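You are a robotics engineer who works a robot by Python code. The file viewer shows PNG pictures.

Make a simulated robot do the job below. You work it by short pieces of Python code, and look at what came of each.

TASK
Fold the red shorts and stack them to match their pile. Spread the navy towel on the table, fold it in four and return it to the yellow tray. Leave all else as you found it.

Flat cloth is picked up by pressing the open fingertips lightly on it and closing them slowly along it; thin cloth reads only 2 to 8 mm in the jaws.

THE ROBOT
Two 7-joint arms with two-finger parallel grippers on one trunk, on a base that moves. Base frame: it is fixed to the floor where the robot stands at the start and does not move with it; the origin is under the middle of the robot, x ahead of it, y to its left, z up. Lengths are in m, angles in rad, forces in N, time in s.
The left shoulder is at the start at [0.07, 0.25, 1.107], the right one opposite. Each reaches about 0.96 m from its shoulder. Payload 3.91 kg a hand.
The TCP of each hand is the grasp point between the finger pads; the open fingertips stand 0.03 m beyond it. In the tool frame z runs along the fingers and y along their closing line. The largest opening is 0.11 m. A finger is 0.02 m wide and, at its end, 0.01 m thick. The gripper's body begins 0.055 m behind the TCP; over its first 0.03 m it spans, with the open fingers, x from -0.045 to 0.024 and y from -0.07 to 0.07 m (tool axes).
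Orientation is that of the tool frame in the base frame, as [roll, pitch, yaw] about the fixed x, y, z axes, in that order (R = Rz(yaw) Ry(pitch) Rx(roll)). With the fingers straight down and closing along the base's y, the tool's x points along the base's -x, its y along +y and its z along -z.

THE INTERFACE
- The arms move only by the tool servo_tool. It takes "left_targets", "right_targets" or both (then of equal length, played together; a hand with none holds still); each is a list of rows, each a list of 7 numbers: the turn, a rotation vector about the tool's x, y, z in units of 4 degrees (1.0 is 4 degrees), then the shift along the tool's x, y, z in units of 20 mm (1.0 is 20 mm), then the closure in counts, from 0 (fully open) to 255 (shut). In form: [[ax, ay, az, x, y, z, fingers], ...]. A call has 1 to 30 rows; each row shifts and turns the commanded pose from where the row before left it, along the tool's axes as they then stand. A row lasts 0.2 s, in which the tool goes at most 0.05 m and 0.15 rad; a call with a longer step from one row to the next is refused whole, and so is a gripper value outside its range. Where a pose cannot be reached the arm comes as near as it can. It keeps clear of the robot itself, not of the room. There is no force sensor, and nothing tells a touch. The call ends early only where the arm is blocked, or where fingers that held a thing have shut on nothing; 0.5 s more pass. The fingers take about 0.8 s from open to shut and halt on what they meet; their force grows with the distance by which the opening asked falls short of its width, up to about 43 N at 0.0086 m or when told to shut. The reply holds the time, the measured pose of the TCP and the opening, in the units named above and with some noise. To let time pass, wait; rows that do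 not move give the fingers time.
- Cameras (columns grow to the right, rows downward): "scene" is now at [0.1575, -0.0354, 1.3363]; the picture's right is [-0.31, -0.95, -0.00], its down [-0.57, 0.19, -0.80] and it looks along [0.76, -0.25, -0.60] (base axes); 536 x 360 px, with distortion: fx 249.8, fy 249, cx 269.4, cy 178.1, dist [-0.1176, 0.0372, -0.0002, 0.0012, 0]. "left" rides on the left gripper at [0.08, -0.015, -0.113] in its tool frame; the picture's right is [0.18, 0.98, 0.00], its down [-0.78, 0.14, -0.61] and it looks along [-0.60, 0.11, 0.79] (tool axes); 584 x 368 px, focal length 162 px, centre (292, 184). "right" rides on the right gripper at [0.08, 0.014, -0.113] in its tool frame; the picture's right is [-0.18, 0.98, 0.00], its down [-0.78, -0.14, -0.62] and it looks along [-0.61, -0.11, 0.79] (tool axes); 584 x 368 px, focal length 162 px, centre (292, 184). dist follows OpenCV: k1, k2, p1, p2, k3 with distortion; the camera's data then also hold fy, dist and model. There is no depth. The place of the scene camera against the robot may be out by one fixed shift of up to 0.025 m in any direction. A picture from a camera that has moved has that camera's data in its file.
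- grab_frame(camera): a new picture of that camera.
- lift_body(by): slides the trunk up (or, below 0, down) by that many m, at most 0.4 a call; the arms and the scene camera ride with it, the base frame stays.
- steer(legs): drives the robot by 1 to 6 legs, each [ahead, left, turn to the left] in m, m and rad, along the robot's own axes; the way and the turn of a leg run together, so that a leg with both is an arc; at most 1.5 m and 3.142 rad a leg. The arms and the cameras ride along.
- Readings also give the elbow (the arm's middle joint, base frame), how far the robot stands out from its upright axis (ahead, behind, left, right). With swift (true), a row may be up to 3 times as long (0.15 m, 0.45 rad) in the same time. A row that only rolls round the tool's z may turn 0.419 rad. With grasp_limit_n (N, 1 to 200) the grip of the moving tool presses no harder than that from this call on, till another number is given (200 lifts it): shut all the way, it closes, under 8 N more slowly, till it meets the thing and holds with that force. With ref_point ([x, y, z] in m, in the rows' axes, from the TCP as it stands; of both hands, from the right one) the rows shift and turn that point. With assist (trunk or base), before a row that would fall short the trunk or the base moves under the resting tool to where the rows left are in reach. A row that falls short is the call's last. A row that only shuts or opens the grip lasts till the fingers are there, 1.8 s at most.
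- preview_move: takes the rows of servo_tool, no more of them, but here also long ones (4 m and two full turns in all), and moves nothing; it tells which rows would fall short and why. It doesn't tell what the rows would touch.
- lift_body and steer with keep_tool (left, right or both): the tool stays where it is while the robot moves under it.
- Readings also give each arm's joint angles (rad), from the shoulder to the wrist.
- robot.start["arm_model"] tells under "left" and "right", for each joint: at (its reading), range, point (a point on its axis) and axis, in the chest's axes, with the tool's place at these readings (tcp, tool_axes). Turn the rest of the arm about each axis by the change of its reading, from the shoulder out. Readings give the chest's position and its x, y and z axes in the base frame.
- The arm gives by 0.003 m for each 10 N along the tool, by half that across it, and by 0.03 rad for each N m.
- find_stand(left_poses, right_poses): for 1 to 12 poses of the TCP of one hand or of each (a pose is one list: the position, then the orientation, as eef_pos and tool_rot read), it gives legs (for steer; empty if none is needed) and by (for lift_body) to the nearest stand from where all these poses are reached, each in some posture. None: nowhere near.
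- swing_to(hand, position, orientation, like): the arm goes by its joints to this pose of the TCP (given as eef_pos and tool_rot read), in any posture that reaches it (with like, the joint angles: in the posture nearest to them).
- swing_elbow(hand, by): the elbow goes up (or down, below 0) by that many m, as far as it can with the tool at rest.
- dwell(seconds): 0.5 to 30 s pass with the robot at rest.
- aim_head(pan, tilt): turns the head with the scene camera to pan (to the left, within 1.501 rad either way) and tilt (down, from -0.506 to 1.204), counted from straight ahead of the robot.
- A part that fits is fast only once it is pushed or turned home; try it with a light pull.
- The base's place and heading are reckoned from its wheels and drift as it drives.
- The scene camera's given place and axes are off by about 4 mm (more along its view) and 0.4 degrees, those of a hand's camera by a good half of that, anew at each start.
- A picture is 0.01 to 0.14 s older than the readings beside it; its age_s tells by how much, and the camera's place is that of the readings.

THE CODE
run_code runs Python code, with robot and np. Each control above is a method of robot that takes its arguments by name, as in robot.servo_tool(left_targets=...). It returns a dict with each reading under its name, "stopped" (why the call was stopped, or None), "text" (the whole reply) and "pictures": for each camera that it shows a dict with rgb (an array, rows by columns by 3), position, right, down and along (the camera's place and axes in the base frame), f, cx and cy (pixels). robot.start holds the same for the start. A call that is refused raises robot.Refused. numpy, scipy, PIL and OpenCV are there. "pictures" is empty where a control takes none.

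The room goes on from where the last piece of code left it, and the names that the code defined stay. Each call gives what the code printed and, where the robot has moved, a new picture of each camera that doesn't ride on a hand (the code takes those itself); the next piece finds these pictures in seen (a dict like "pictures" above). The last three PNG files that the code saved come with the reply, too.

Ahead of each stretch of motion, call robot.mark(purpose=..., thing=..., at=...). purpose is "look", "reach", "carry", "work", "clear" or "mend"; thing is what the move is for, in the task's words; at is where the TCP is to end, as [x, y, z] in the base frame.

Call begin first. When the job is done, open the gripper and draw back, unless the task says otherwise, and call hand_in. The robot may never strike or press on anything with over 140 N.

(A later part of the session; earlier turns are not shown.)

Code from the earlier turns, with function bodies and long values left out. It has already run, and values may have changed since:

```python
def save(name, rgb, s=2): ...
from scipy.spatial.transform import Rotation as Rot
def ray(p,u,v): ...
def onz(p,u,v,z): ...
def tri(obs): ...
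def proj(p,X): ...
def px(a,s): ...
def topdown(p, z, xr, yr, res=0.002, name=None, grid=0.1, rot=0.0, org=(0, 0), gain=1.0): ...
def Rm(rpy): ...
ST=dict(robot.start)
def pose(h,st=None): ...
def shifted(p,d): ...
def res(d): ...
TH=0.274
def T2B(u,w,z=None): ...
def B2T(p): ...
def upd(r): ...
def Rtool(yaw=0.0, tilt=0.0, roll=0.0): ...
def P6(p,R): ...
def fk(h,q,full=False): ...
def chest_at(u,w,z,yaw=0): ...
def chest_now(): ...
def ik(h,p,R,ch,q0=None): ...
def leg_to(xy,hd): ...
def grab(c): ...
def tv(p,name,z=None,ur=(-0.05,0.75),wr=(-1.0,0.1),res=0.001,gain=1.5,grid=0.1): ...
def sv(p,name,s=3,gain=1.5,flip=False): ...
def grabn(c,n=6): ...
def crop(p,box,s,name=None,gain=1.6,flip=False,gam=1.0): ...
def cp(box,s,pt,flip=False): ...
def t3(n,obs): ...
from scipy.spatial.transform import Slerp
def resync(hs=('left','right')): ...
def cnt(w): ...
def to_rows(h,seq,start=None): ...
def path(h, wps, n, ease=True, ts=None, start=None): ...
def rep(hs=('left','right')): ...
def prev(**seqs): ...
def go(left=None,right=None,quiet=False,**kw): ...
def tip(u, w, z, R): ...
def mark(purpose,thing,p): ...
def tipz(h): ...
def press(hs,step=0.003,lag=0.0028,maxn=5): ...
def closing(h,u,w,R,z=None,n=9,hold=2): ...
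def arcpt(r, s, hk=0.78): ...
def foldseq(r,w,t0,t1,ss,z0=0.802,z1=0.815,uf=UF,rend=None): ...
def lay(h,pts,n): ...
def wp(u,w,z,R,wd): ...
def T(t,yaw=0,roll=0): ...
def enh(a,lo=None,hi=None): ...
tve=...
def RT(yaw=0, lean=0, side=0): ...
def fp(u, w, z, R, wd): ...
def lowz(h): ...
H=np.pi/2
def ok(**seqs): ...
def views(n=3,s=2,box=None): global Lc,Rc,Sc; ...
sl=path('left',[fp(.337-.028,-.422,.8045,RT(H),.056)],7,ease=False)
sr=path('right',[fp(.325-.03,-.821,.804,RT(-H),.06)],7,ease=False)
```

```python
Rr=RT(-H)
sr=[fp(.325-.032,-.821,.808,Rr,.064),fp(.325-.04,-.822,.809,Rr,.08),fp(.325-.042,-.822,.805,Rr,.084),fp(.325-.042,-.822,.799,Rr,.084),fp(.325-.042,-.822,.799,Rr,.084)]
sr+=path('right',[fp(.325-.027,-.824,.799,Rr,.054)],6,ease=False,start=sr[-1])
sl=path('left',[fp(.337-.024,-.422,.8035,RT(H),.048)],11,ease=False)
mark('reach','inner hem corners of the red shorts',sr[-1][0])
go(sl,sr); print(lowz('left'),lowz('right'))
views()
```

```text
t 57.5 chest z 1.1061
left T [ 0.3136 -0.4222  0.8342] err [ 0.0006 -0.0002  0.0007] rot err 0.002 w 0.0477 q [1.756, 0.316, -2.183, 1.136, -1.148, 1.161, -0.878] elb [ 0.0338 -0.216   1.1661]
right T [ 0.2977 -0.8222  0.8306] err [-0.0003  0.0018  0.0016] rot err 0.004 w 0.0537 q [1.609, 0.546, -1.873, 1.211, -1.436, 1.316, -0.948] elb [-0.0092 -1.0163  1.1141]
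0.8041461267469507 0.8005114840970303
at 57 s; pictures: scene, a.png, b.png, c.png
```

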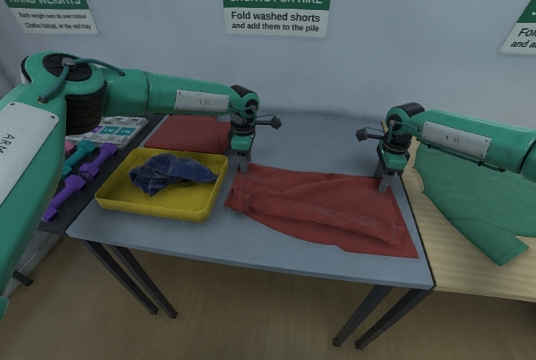

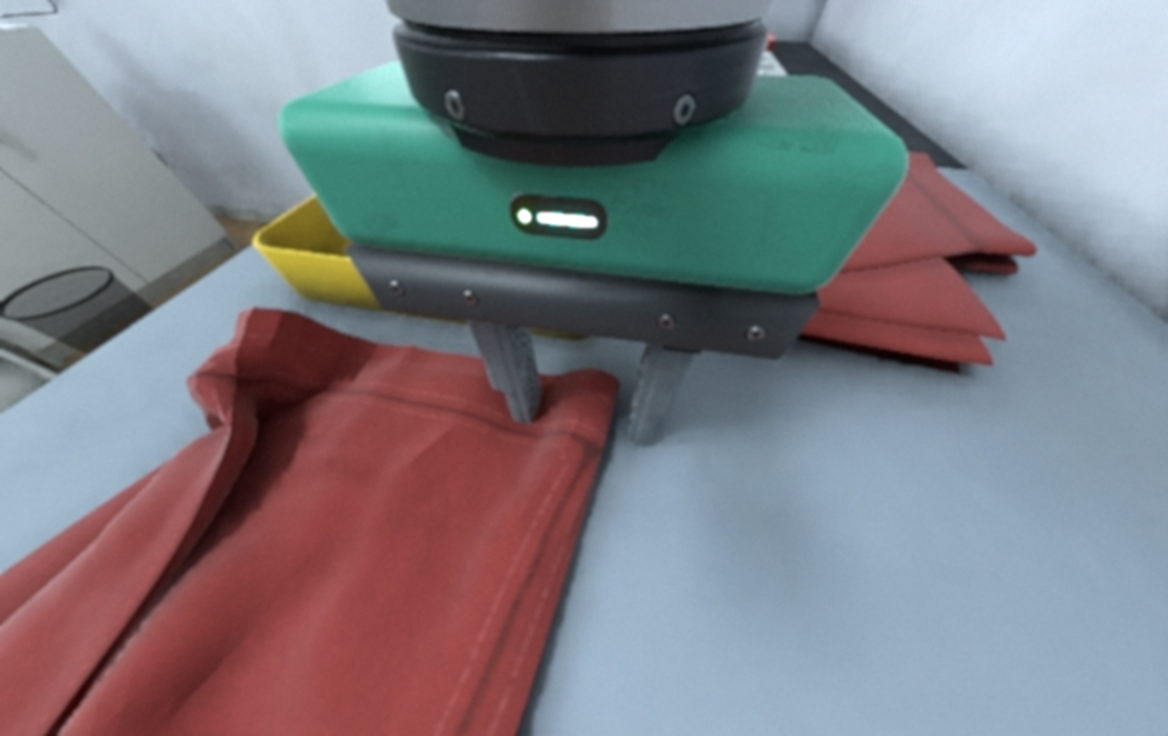

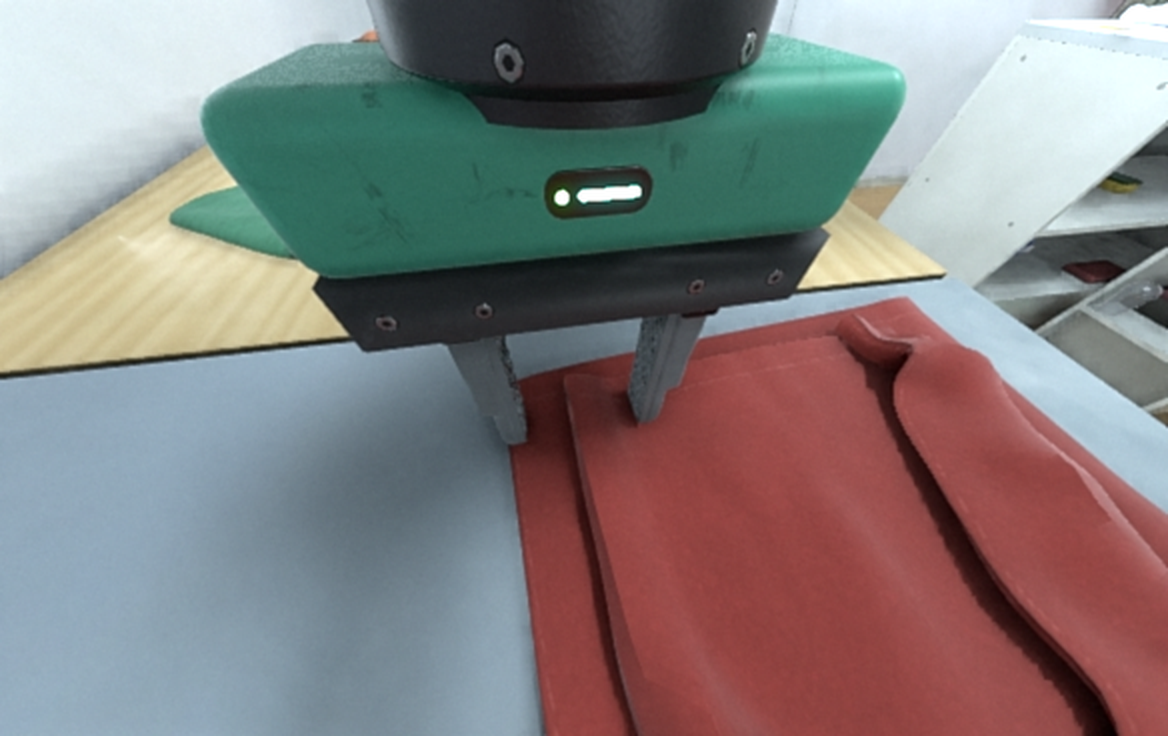

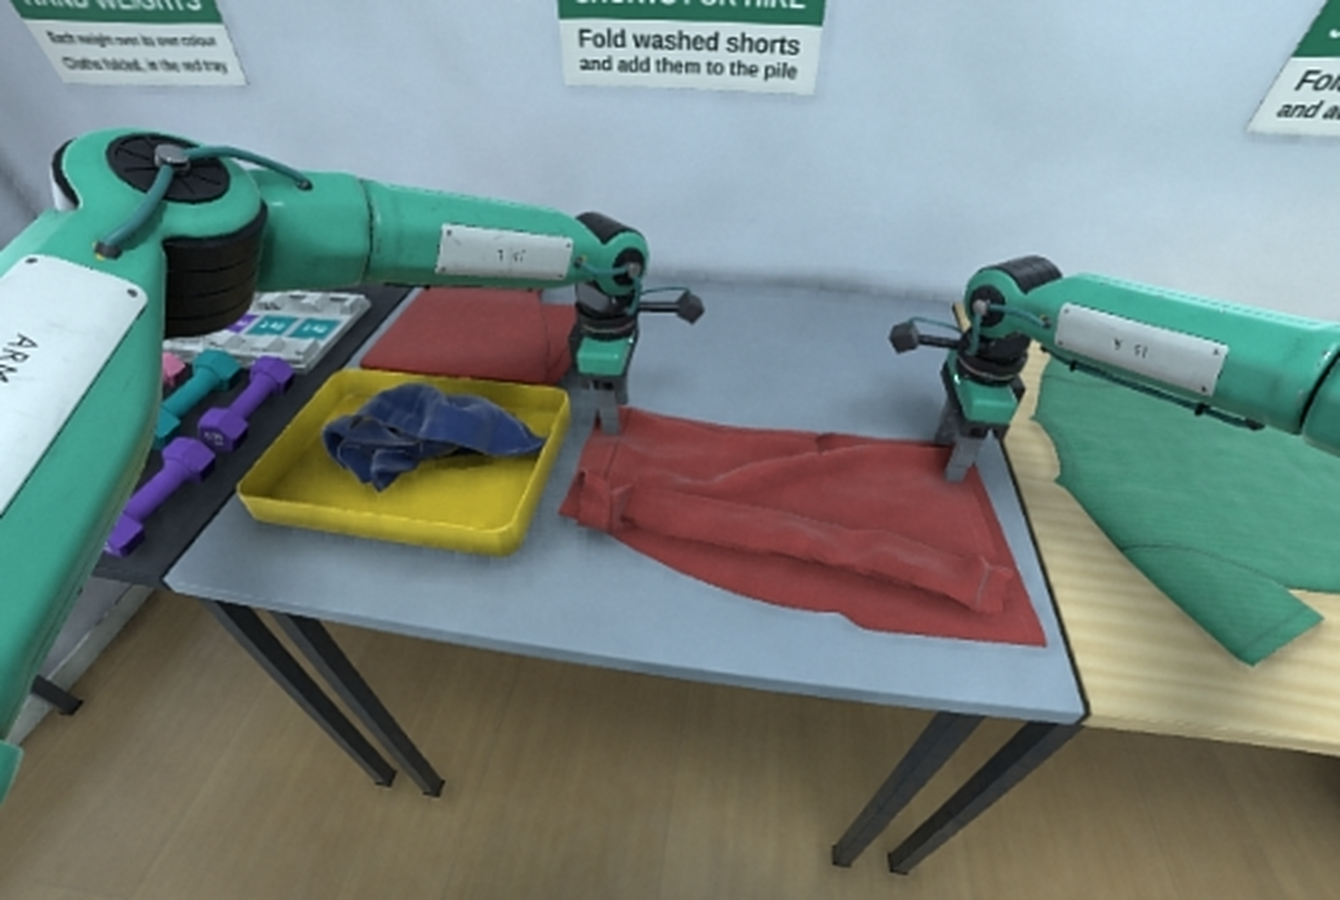

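```python
def pinch(h,u0,w0,u1,w1,R0,R1,wd,z0,z1,n=8,hold=2):
    sp=Slerp([0,1],Rot.from_matrix([R0,R1])); s=[fp(u0,w0,z0,R0,wd)]
    for i in range(1,n+1):
        a=i/n; s.append(fp(u0+(u1-u0)*a,w0+(w1-w0)*a,z0+(z1-z0)*a,sp(a).as_matrix(),wd*(1-a)))
    return s+[s[-1]]*hold
sl=pinch('left',.313,-.422,.31,-.422,RT(H,-.06),RT(H,-.08),.048,.7975,.7975)
sr=pinch('right',.298,-.824,.298,-.824,RT(-H,-.04),RT(-H,-.07),.054,.7955,.796)
mark('reach','centre fold of the red shorts at the waist and the hem',sl[-1][0])
go(sl,sr); print(lowz('left'),lowz('right'))
views()
```

```text
t 59.7 chest z 1.1062
left T [ 0.3134 -0.423   0.832 ] err [ 0.001  -0.001   0.0038] rot err 0.011 w 0.007 q [1.726, 0.295, -2.161, 1.061, -1.101, 1.237, -0.937] elb [ 0.0373 -0.2256  1.1558]
right T [ 0.3001 -0.8219  0.8297] err [0.     0.0021 0.0031] rot err 0.007 w 0.0085 q [1.595, 0.513, -1.864, 1.136, -1.393, 1.374, -0.995] elb [-0.003  -1.0048  1.1098]
0.8010615607052368 0.7988251941334461
at 60 s; pictures: scene, a.png, b.png, c.png
```

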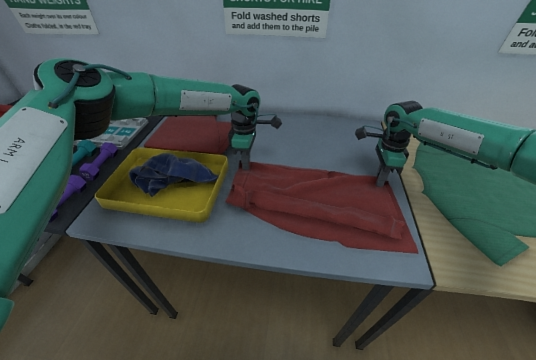

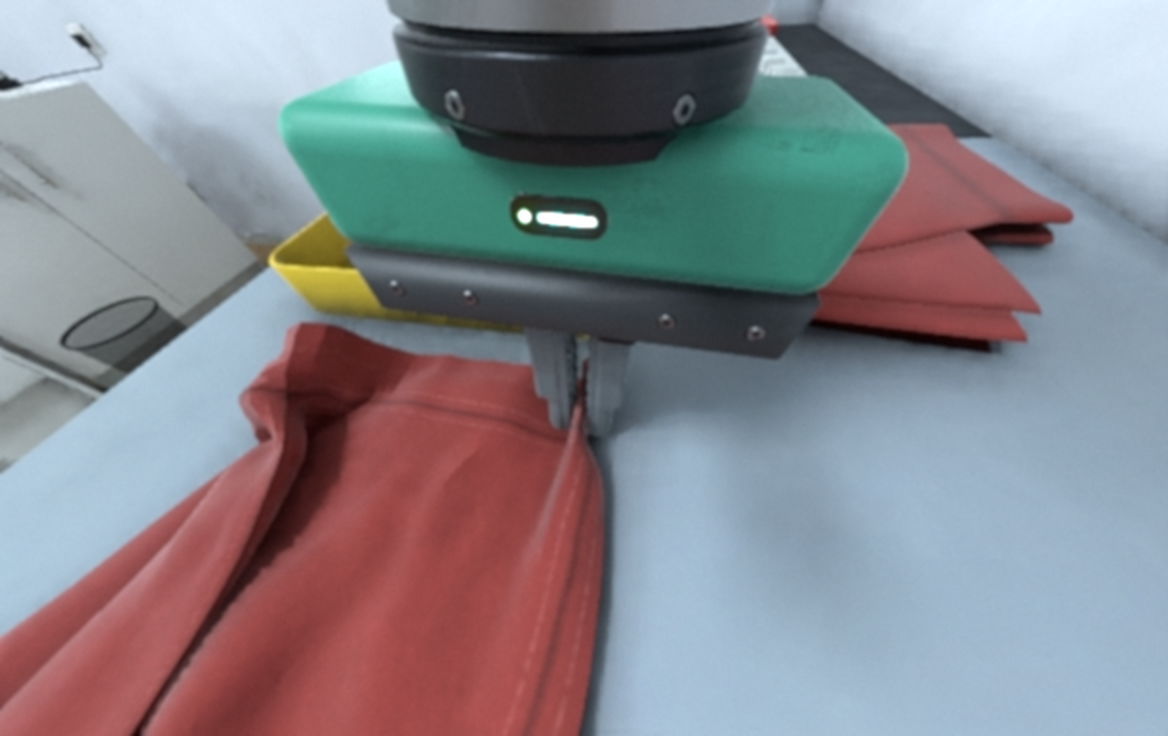

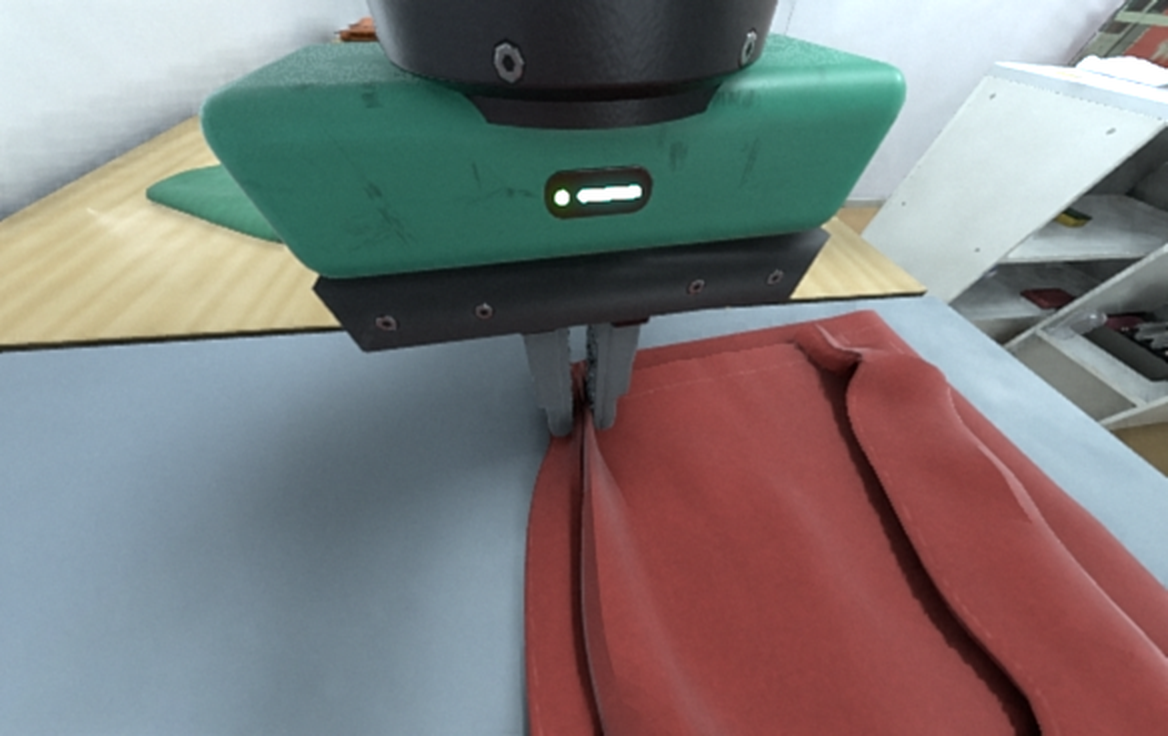

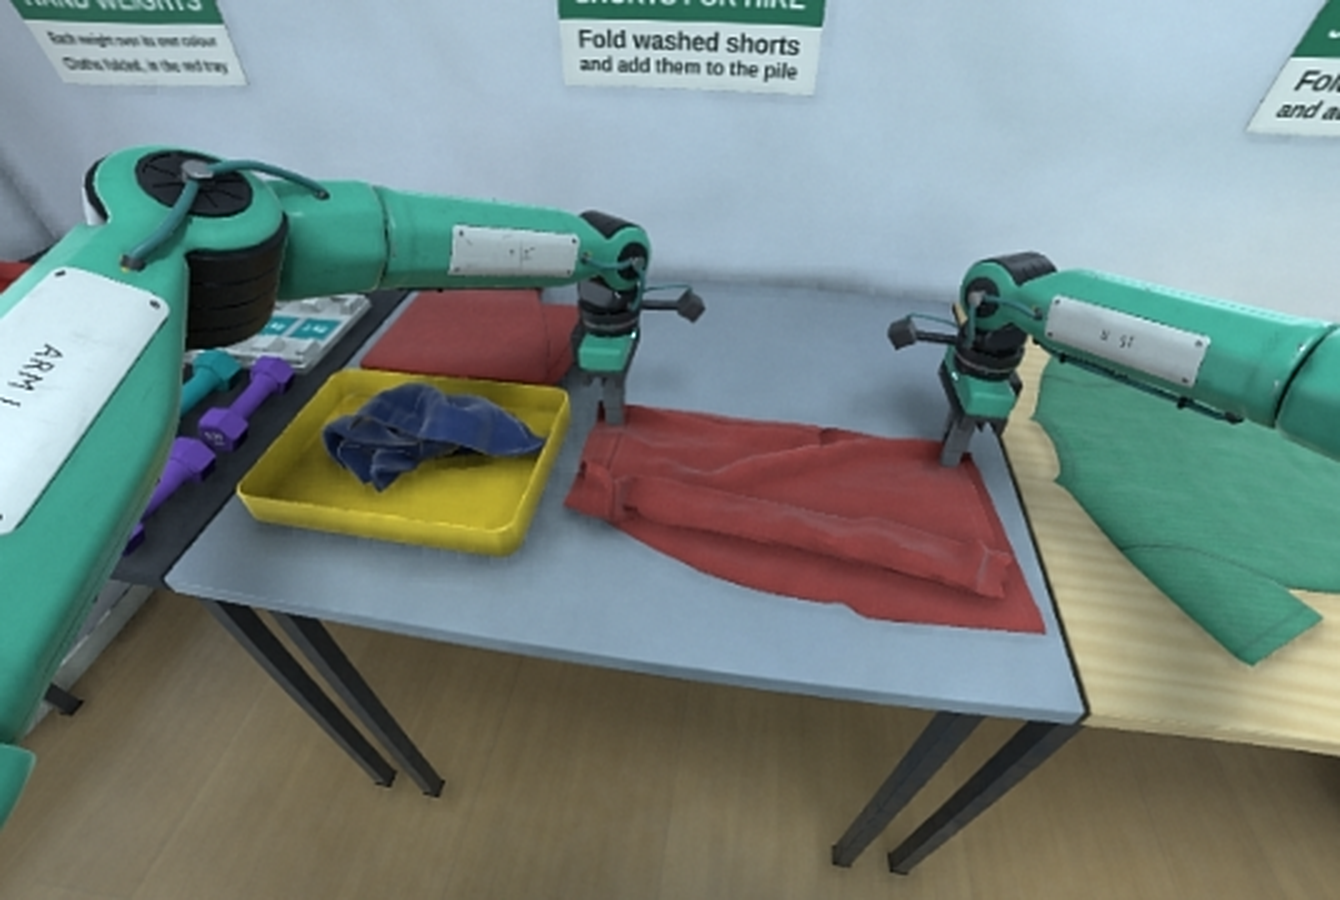

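```python
def hold(u,w,z,R): return fp(u,w,z,R,0.0)
sl=path('left',[hold(.315,-.421,.88,RT(H,-.05)),hold(.36,-.42,1.03,RT(H,.1)),hold(.43,-.42,1.15,RT(H,.3))],15)
sr=path('right',[hold(.305,-.826,.88,RT(-H,-.05)),hold(.355,-.828,1.025,RT(-H,.1)),hold(.43,-.829,1.14,RT(-H,.3))],15)
if ok(left=sl,right=sr):
    mark('work','red shorts, hung from the centre fold',sl[-1][0])
    go(sl,sr)
    views(box=(150,40,460,290))
```

```text
left max step 0.033 m 0.044 rad
right max step 0.033 m 0.044 rad
every row is in reach
t 63.9 chest z 1.1067
left T [ 0.4209 -0.4188  1.1819] err [-0.0003  0.0012  0.0003] rot err 0.004 w 0.0069 q [2.025, 0.077, -2.049, 0.456, -1.096, 1.51, -1.23] elb [ 0.0152 -0.3118  1.274 ]
right T [ 0.4216 -0.8271  1.1712] err [ 0.0005  0.0019 -0.0004] rot err 0.004 w 0.0081 q [1.944, 0.222, -1.735, 0.482, -1.405, 1.559, -1.333] elb [ 0.0095 -0.8938  1.248 ]
at 65 s; pictures: scene, a.png, b.png, c.png
```

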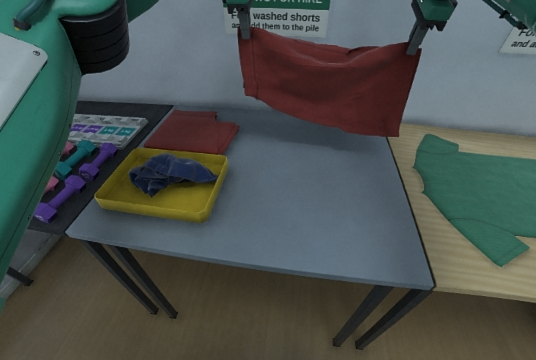

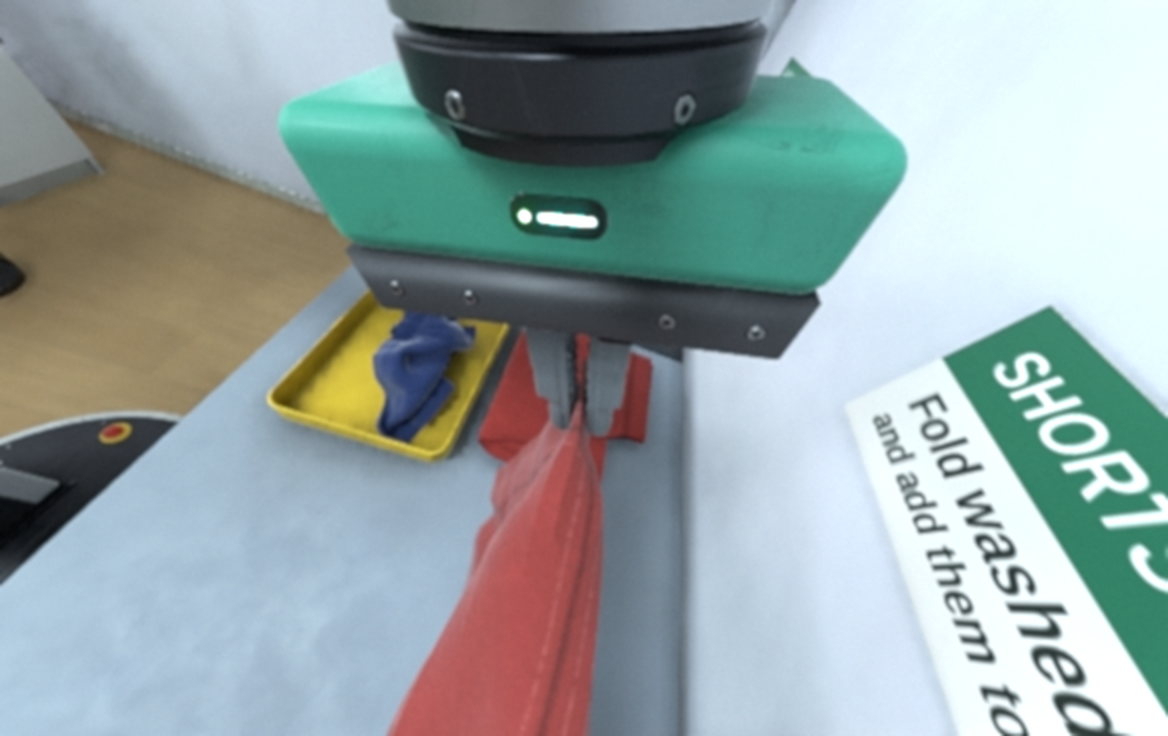

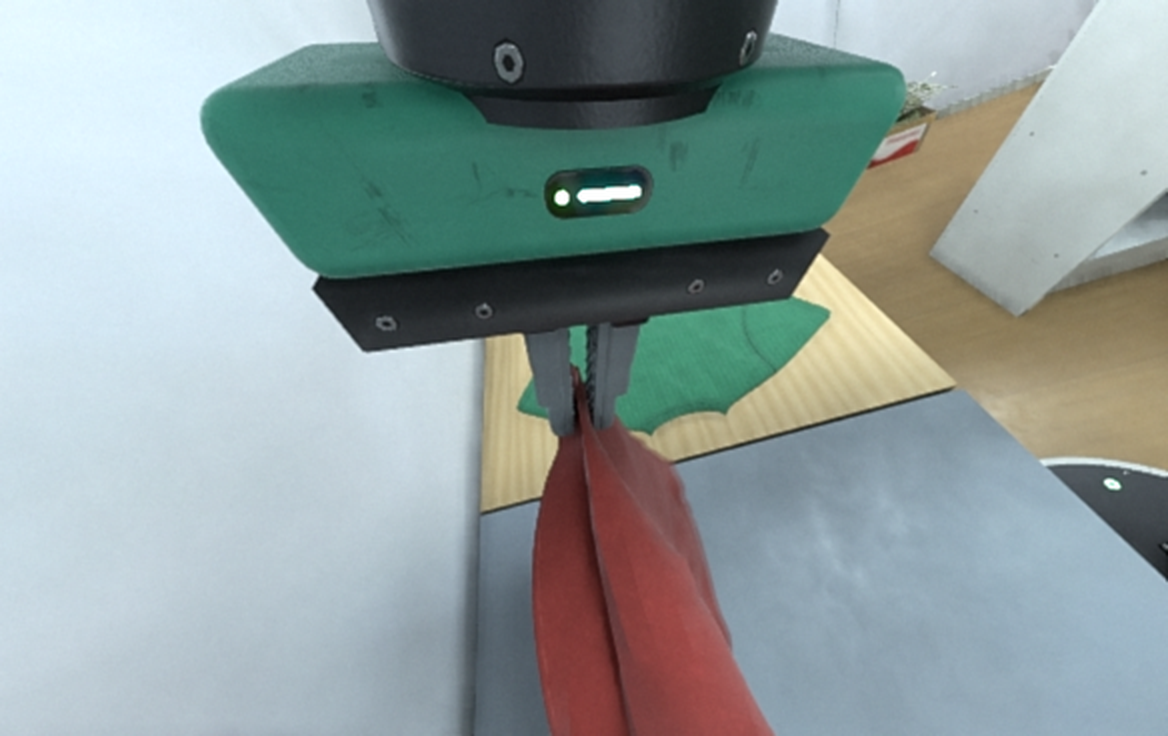

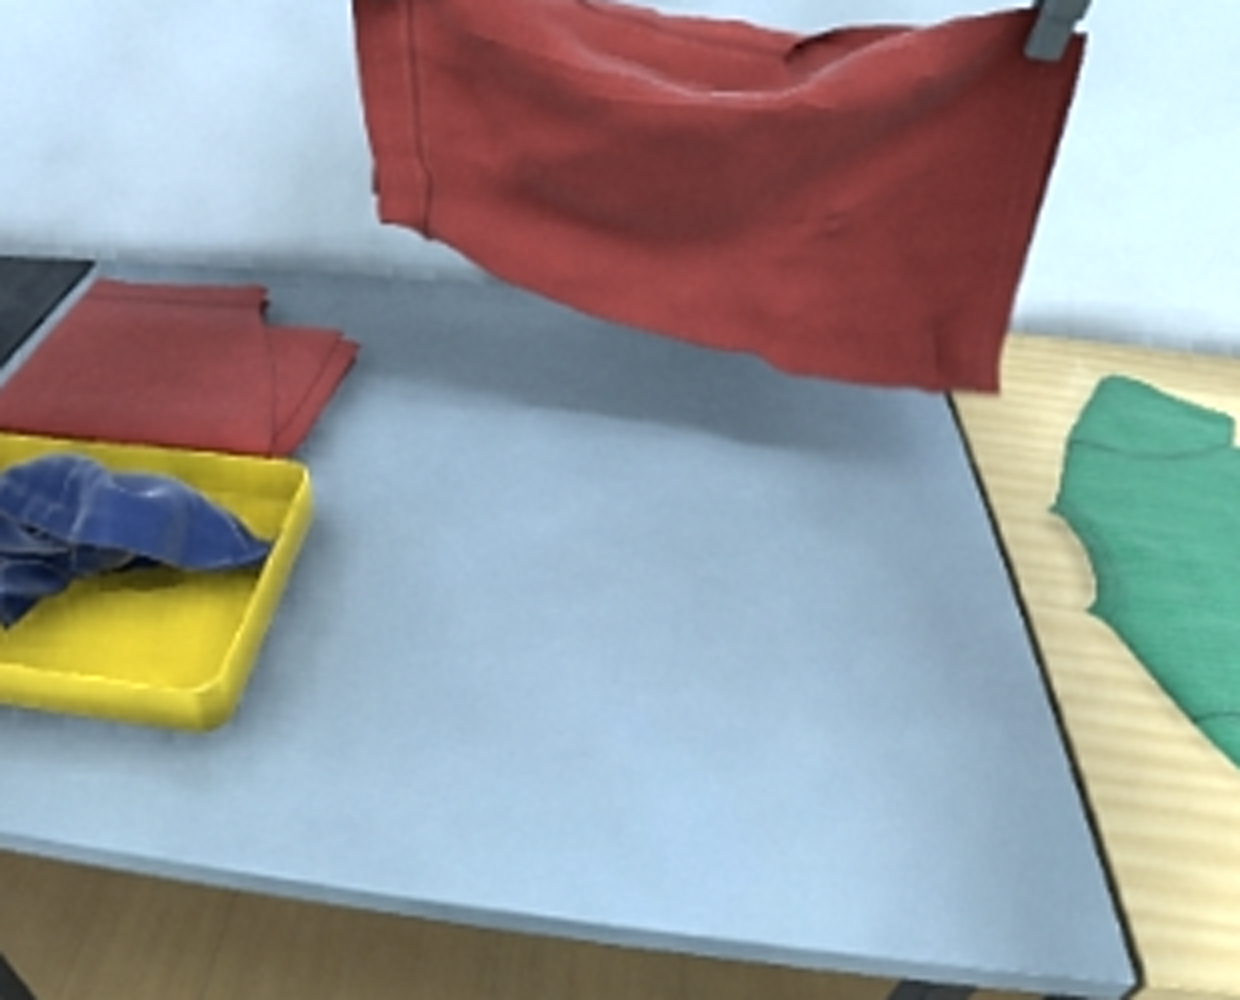

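```python
prof=[(.425,1.085,.35),(.385,1.04,.42),(.30,.985,.52),(.205,.91,.62),(.135,.85,.7),(.09,.817,.72)]
sl=path('left',[hold(u,-.427,z+(.008 if z>.9 else 0),RT(H,l)) for u,z,l in prof],24)
sr=path('right',[hold(u+.012*(1-(z-.8)/.3),-.846,z,RT(-H,l)) for u,z,l in prof],24)
if ok(left=sl,right=sr):
    mark('work','lay the red shorts down, leg on leg',sl[-1][0])
    go(sl,sr)
    views(box=(150,90,460,290))
```

```text
left max step 0.028 m 0.026 rad
right max step 0.027 m 0.026 rad
every row is in reach
t 74.5 chest z 1.1055
left T [ 0.0691 -0.4261  0.845 ] err [-0.0011  0.0009 -0.0011] rot err 0.001 w 0.0069 q [1.805, 0.618, -2.236, 2.365, -2.56, 1.319, 0.48] elb [-0.0161 -0.1058  1.172 ]
right T [ 0.082  -0.8452  0.8448] err [ 0.0004  0.0008 -0.0013] rot err 0.006 w 0.0078 q [1.662, 1.108, -2.077, 2.354, -2.62, 1.126, -0.003] elb [-0.1684 -1.1721  1.114 ]
at 75 s; pictures: scene, a.png, b.png, c.png
```

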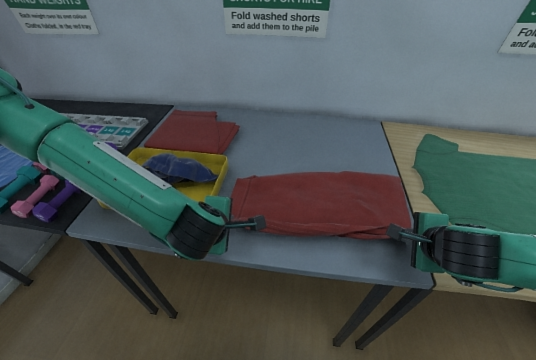

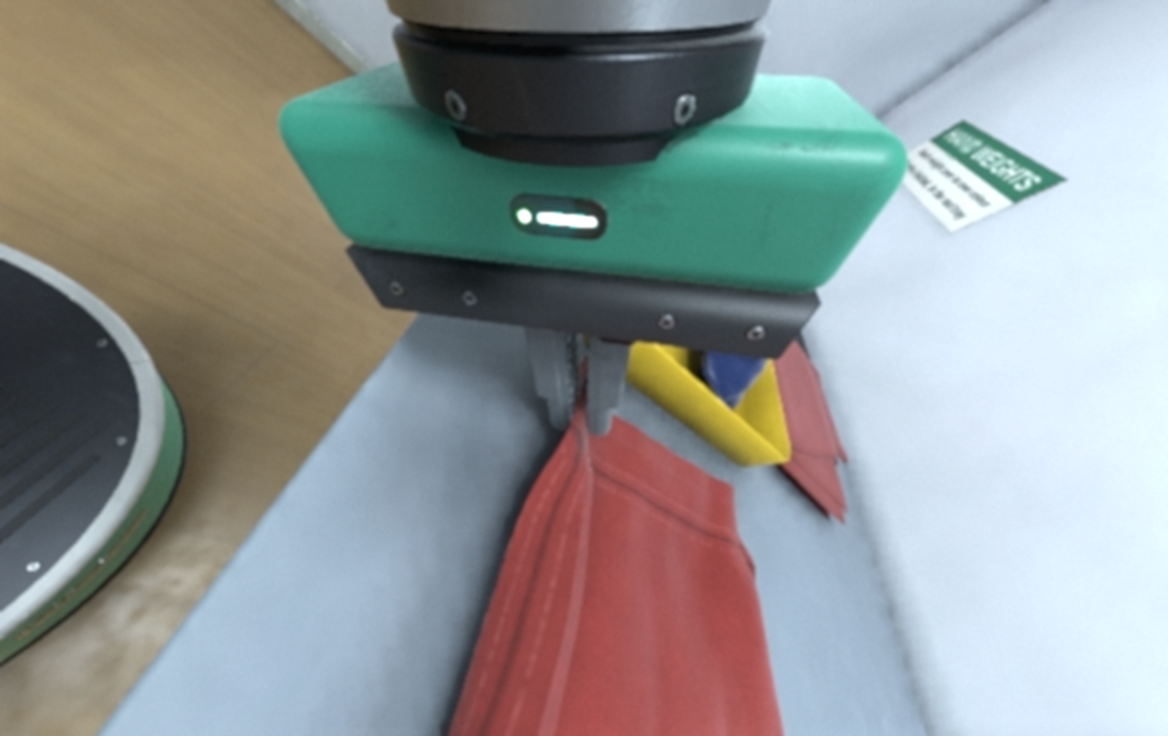

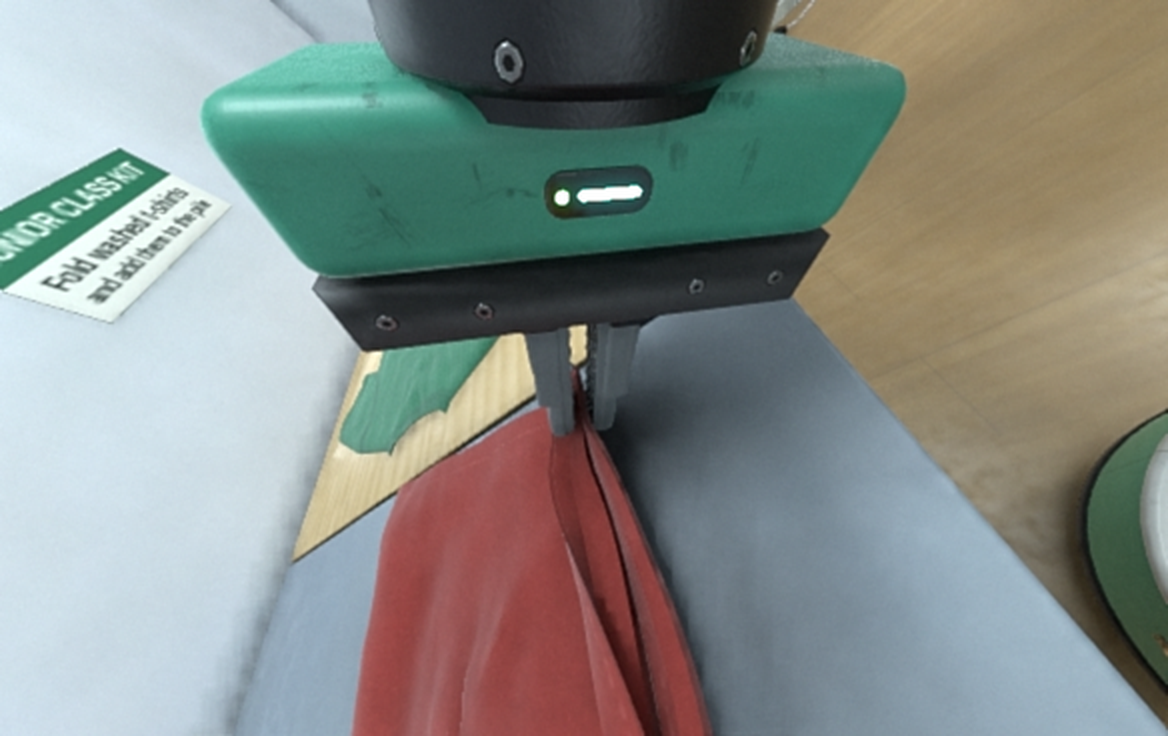

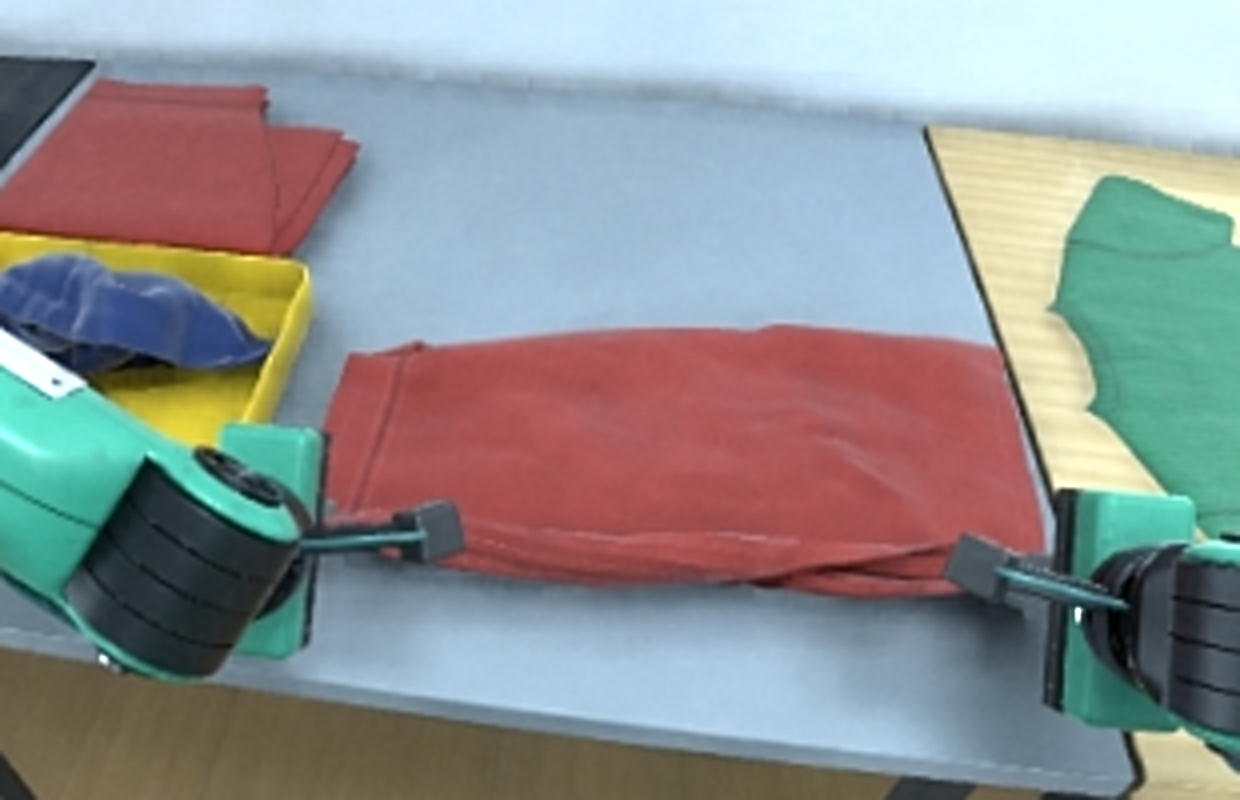

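```python
sl=[fp(.089,-.427,.811,RT(H,.72),.012),fp(.088,-.427,.807,RT(H,.72),.03),fp(.08,-.427,.81,RT(H,.72),.04)]
sr=[fp(.101,-.846,.811,RT(-H,.72),.012),fp(.10,-.846,.807,RT(-H,.72),.03),fp(.092,-.846,.81,RT(-H,.72),.04)]
sl+=path('left',[fp(.055,-.427,.84,RT(H,.62),.045),fp(.07,-.42,.92,RT(H,.3),.06),fp(.10,-.42,.97,RT(H,.05),.06)],10,start=sl[-1])
sr+=path('right',[fp(.067,-.846,.84,RT(-H,.62),.045),fp(.10,-.86,.92,RT(-H,.3),.06),fp(.18,-.88,.98,RT(-H,.05),.06)],10,start=sr[-1])
if ok(left=sl,right=sr):
    mark('clear','red shorts',sl[-1][0])
    go(sl,sr)
    Lc=grabn('left',4); Rc=grabn('right',4); Sc=grabn('scene',6)
    sv(Lc,'a.png',2,1.5,True); sv(Rc,'b.png',2,1.5,True); tve(Sc,'c.png',0.804,(-0.02,0.48),(-0.94,-0.32),0.0005)
```

```text
left max step 0.024 m 0.091 rad
right max step 0.031 m 0.103 rad
every row is in reach
t 78.4 chest z 1.1068
left T [ 0.0989 -0.4184  1.0008] err [ 0.0004  0.0016 -0.0012] rot err 0.001 w 0.06 q [2.1, 0.684, -1.981, 1.991, -1.272, 1.342, -0.356] elb [-0.0632 -0.0852  1.2628]
right T [ 0.1787 -0.8781  1.0109] err [ 0.0002  0.0019 -0.0011] rot err 0.004 w 0.06 q [1.979, 0.89, -1.881, 1.719, -1.358, 1.506, -0.798] elb [-0.1149 -1.1217  1.2071]
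at 78 s; pictures: scene, a.png, b.png, c.png
```

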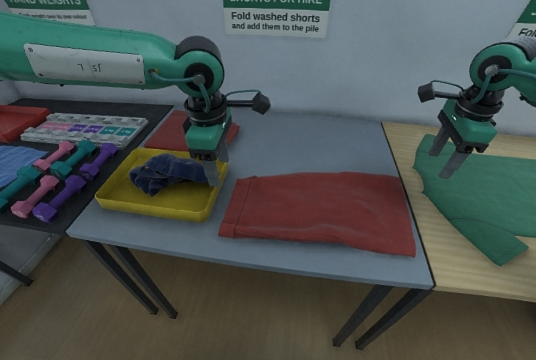

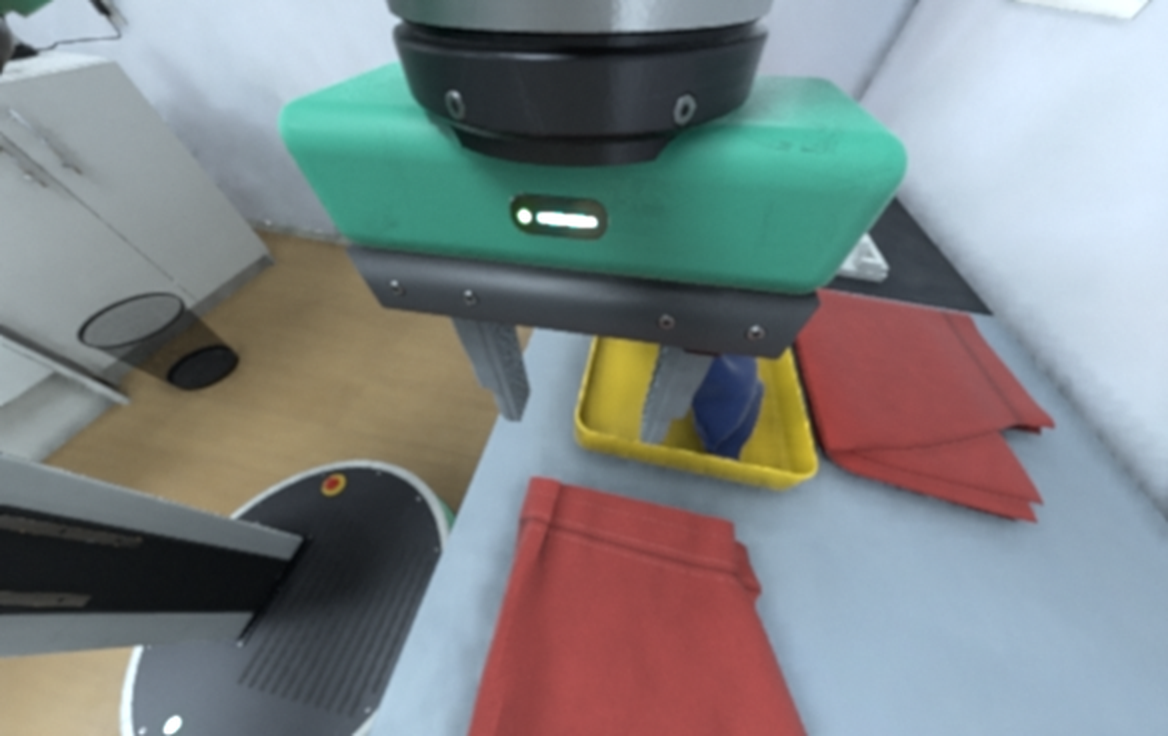

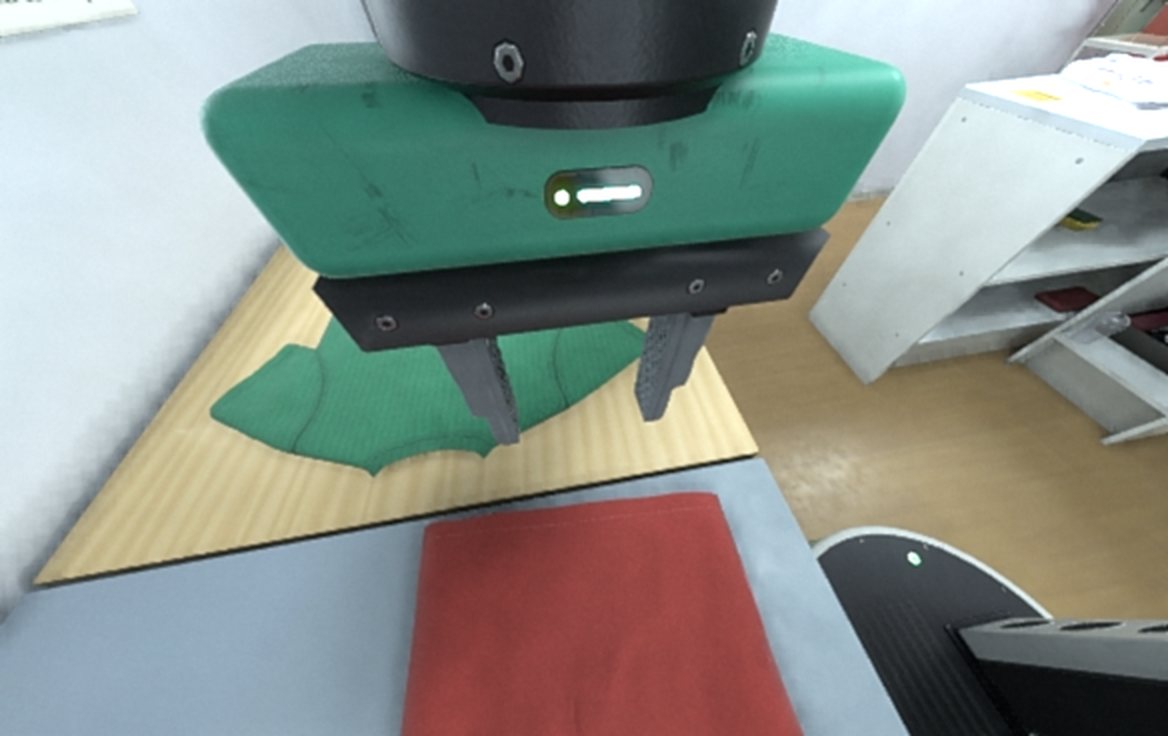

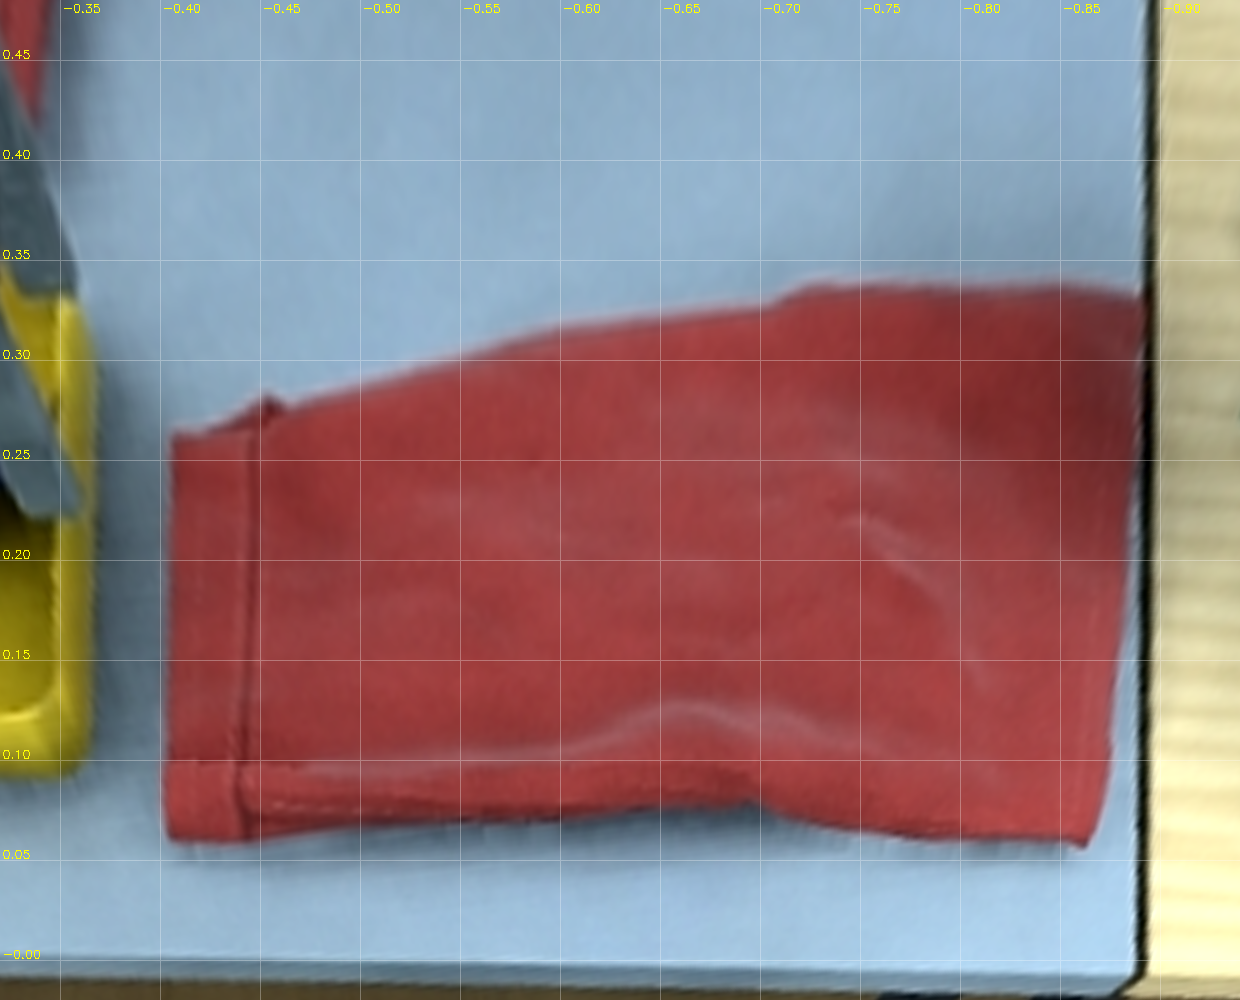

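```python
RLp=RT(np.pi,.38); RRp=RT(0,-.10)
def rotZ(a): return Rot.from_euler('z',a).as_matrix()
def leanR(R,l): return rotZ(TH)@Rot.from_euler('y',-l).as_matrix()@rotZ(-TH)@R
RLq=rotZ(-H)@RLp; RRq=rotZ(-H)@RRp
for ub,zc in ((-.30,1.107),(-.30,1.22),(-.25,1.22)):
    ch=chest_at(ub,-.565,zc,-.02)
    q0=np.array(ST['left_joint angles']);q0[6]=1.5; q1=np.array(ST['right_joint angles']);q1[6]=-2
    for z in (.8,1.0):
        a=ik('left',hold(.112,-.68,z,RLp)[0],RLp,ch,q0); b=ik('right',hold(.298,-.68,z,RRp)[0],RRp,ch,q1)
        print(ub,zc,z,a[0].round(2),round(a[1],4),b[0].round(2),round(b[1],4))
for ub,wb,zc in ((-.24,-.2,1.107),(-.24,-.2,1.22),(-.24,-.3,1.22),(-.2,-.25,1.22)):
    ch=chest_at(ub,wb,zc,0)
    for u,z,l in ((.63,1.12,.45),(.35,.84,.55)):
        R1=leanR(RLq,l);R2=leanR(RRq,l)
        a=ik('left',hold(u,-.085,z,R1)[0],R1,ch); b=ik('right',hold(u,-.28,z,R2)[0],R2,ch)
        print(ub,wb,zc,u,a[0].round(2),round(a[1],4),b[0].round(2),round(b[1],4))
crop(Sc,(205,160,425,270),6,'a.png',1.9);
```

```text
-0.3 1.107 0.8 [ 1.77 -0.09 -1.99  1.97 -1.9   1.28  2.17] 0.0 [ 1.64  0.44 -1.91  1.54 -1.4   1.32 -2.12] 0.0
-0.3 1.107 1.0 [ 2.21 -0.   -1.79  1.97 -1.4   1.28  1.94] 0.0 [ 1.91  0.46 -1.78  1.52 -1.18  1.59 -2.14] 0.0
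-0.3 1.22 0.8 [ 1.51 -0.11 -2.12  1.85 -2.14  1.28  2.19] 0.0 [ 1.47  0.39 -1.96  1.42 -1.51  1.18 -2.14] 0.0
-0.3 1.22 1.0 [ 1.98 -0.06 -1.9   2.01 -1.68  1.26  2.1 ] 0.0 [ 1.76  0.46 -1.85  1.56 -1.31  1.43 -2.12] 0.0
-0.25 1.22 0.8 [ 1.48 -0.16 -2.12  1.93 -2.17  1.36  2.31] 0.0 [ 1.48  0.45 -1.99  1.61 -1.57  1.16 -2.01] 0.0
-0.25 1.22 1.0 [ 2.   -0.12 -1.86  2.09 -1.68  1.29  2.24] 0.0 [ 1.79  0.52 -1.86  1.74 -1.32  1.4  -2.  ] 0.0
-0.24 -0.2 1.107 0.63 [ 1.89  0.22 -1.72  0.62 -1.13  1.23 -1.27] 0.0001 [ 1.91  0.05 -1.78  0.51 -1.35  1.33 -1.13] 0.0001
-0.24 -0.2 1.107 0.35 [ 1.67  0.81 -1.93  2.07 -2.16  0.79 -0.15] 0.0 [ 1.59  0.6  -1.81  2.03 -2.22  1.22 -0.  ] 0.0
-0.24 -0.2 1.22 0.63 [ 1.76  0.31 -1.76  0.81 -1.19  1.05 -1.21] 0.0001 [ 1.8   0.15 -1.81  0.75 -1.43  1.17 -0.98] 0.0
-0.24 -0.2 1.22 0.35 [ 1.39  0.77 -1.9   1.95 -2.43  0.72 -0.09] 0.0 [ 1.36  0.57 -1.84  1.92 -2.46  1.15  0.03] 0.0
-0.24 -0.3 1.22 0.63 [ 1.76  0.45 -1.74  0.82 -1.16  1.09 -1.35] 0.0001 [ 1.77 -0.11 -1.82  0.48 -1.4   1.19 -0.99] 0.0001
-0.24 -0.3 1.22 0.35 [ 1.45  0.99 -1.98  1.96 -2.3   0.56 -0.32] 0.0 [ 1.37  0.32 -1.85  1.79 -2.42  1.21  0.13] 0.0
-0.2 -0.25 1.22 0.63 [ 1.8   0.5  -1.78  1.08 -1.23  1.02 -1.13] 0.0 [ 1.83  0.16 -1.82  0.94 -1.48  1.17 -0.79] 0.0
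-0.2 -0.25 1.22 0.35 [ 1.38  0.94 -1.93  2.08 -2.49  0.7  -0.11] 0.0 [ 1.34  0.46 -1.85  1.97 -2.49  1.26  0.15] 0.0
at 78 s; pictures: a.png
```

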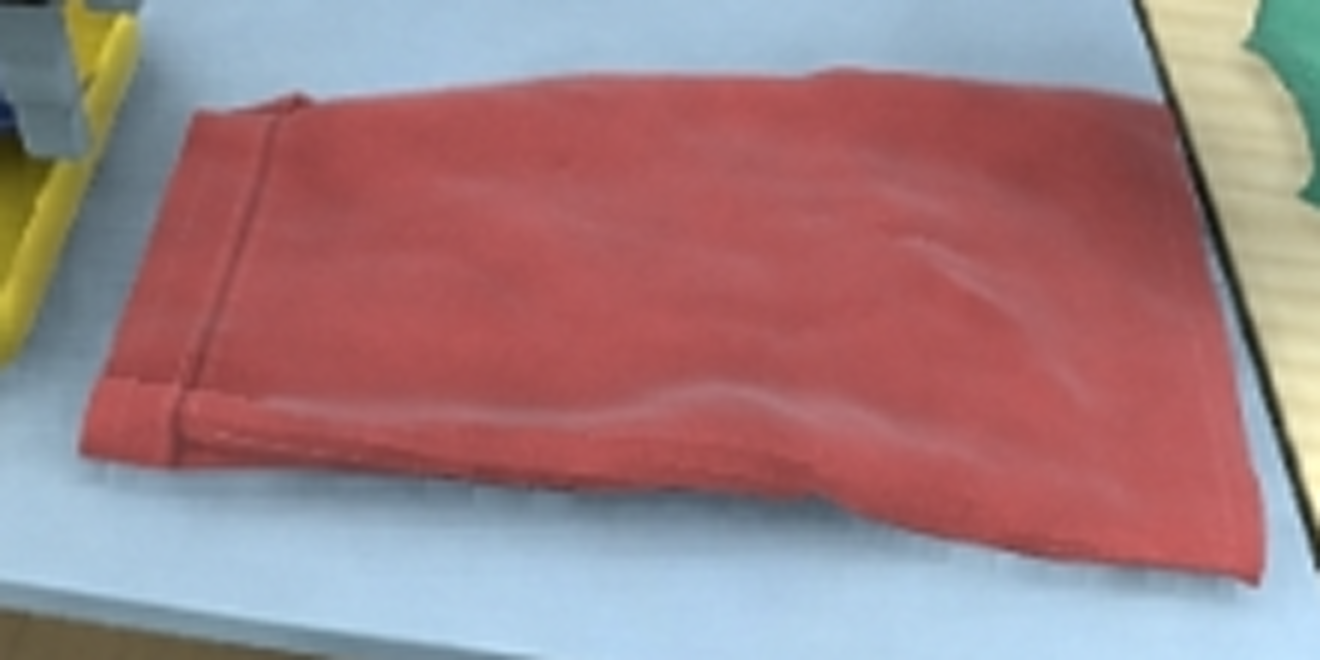

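```python
gl=fp(.108,-.68,.85,RLp,.06); gr=fp(.297,-.68,.85,RRp,.06)
mark('reach','cross-fold line of the red shorts',gl[0])
r=upd(robot.steer(legs=[[0.125,0.0,0.0]])); resync(); print(B2T(ST['robot x, y, heading'][:2]),ST['robot x, y, heading'])
sl=path('left',[fp(.13,-.58,.925,RT(H+1.0,.25),.06),gl],17,ts=[.6,1])
sr=path('right',[fp(.32,-.76,.93,RT(-H+1.0,-.05),.06),gr],17,ts=[.6,1])
if ok(left=sl,right=sr):
    go(sl,sr); views()
```

```text
[-0.2999 -0.5694] [0.3874, -0.6463, 0.259]
left max step 0.024 m 0.131 rad
right max step 0.019 m 0.130 rad
every row is in reach
t 84.1 chest z 1.1061
left T [ 0.096  -0.6807  0.8824] err [-0.0009 -0.0007  0.0008] rot err 0.004 w 0.06 q [2.073, -0.147, -2.039, 2.042, -1.689, 1.091, 2.211] elb [ 0.1223 -0.4041  1.287 ]
right T [ 0.2985 -0.6802  0.8814] err [-0.0015 -0.0002  0.0006] rot err 0.006 w 0.06 q [1.686, 0.469, -1.819, 1.597, -1.389, 1.417, -2.068] elb [ 0.1254 -0.9919  1.1441]
at 84 s; pictures: scene, a.png, b.png, c.png
```

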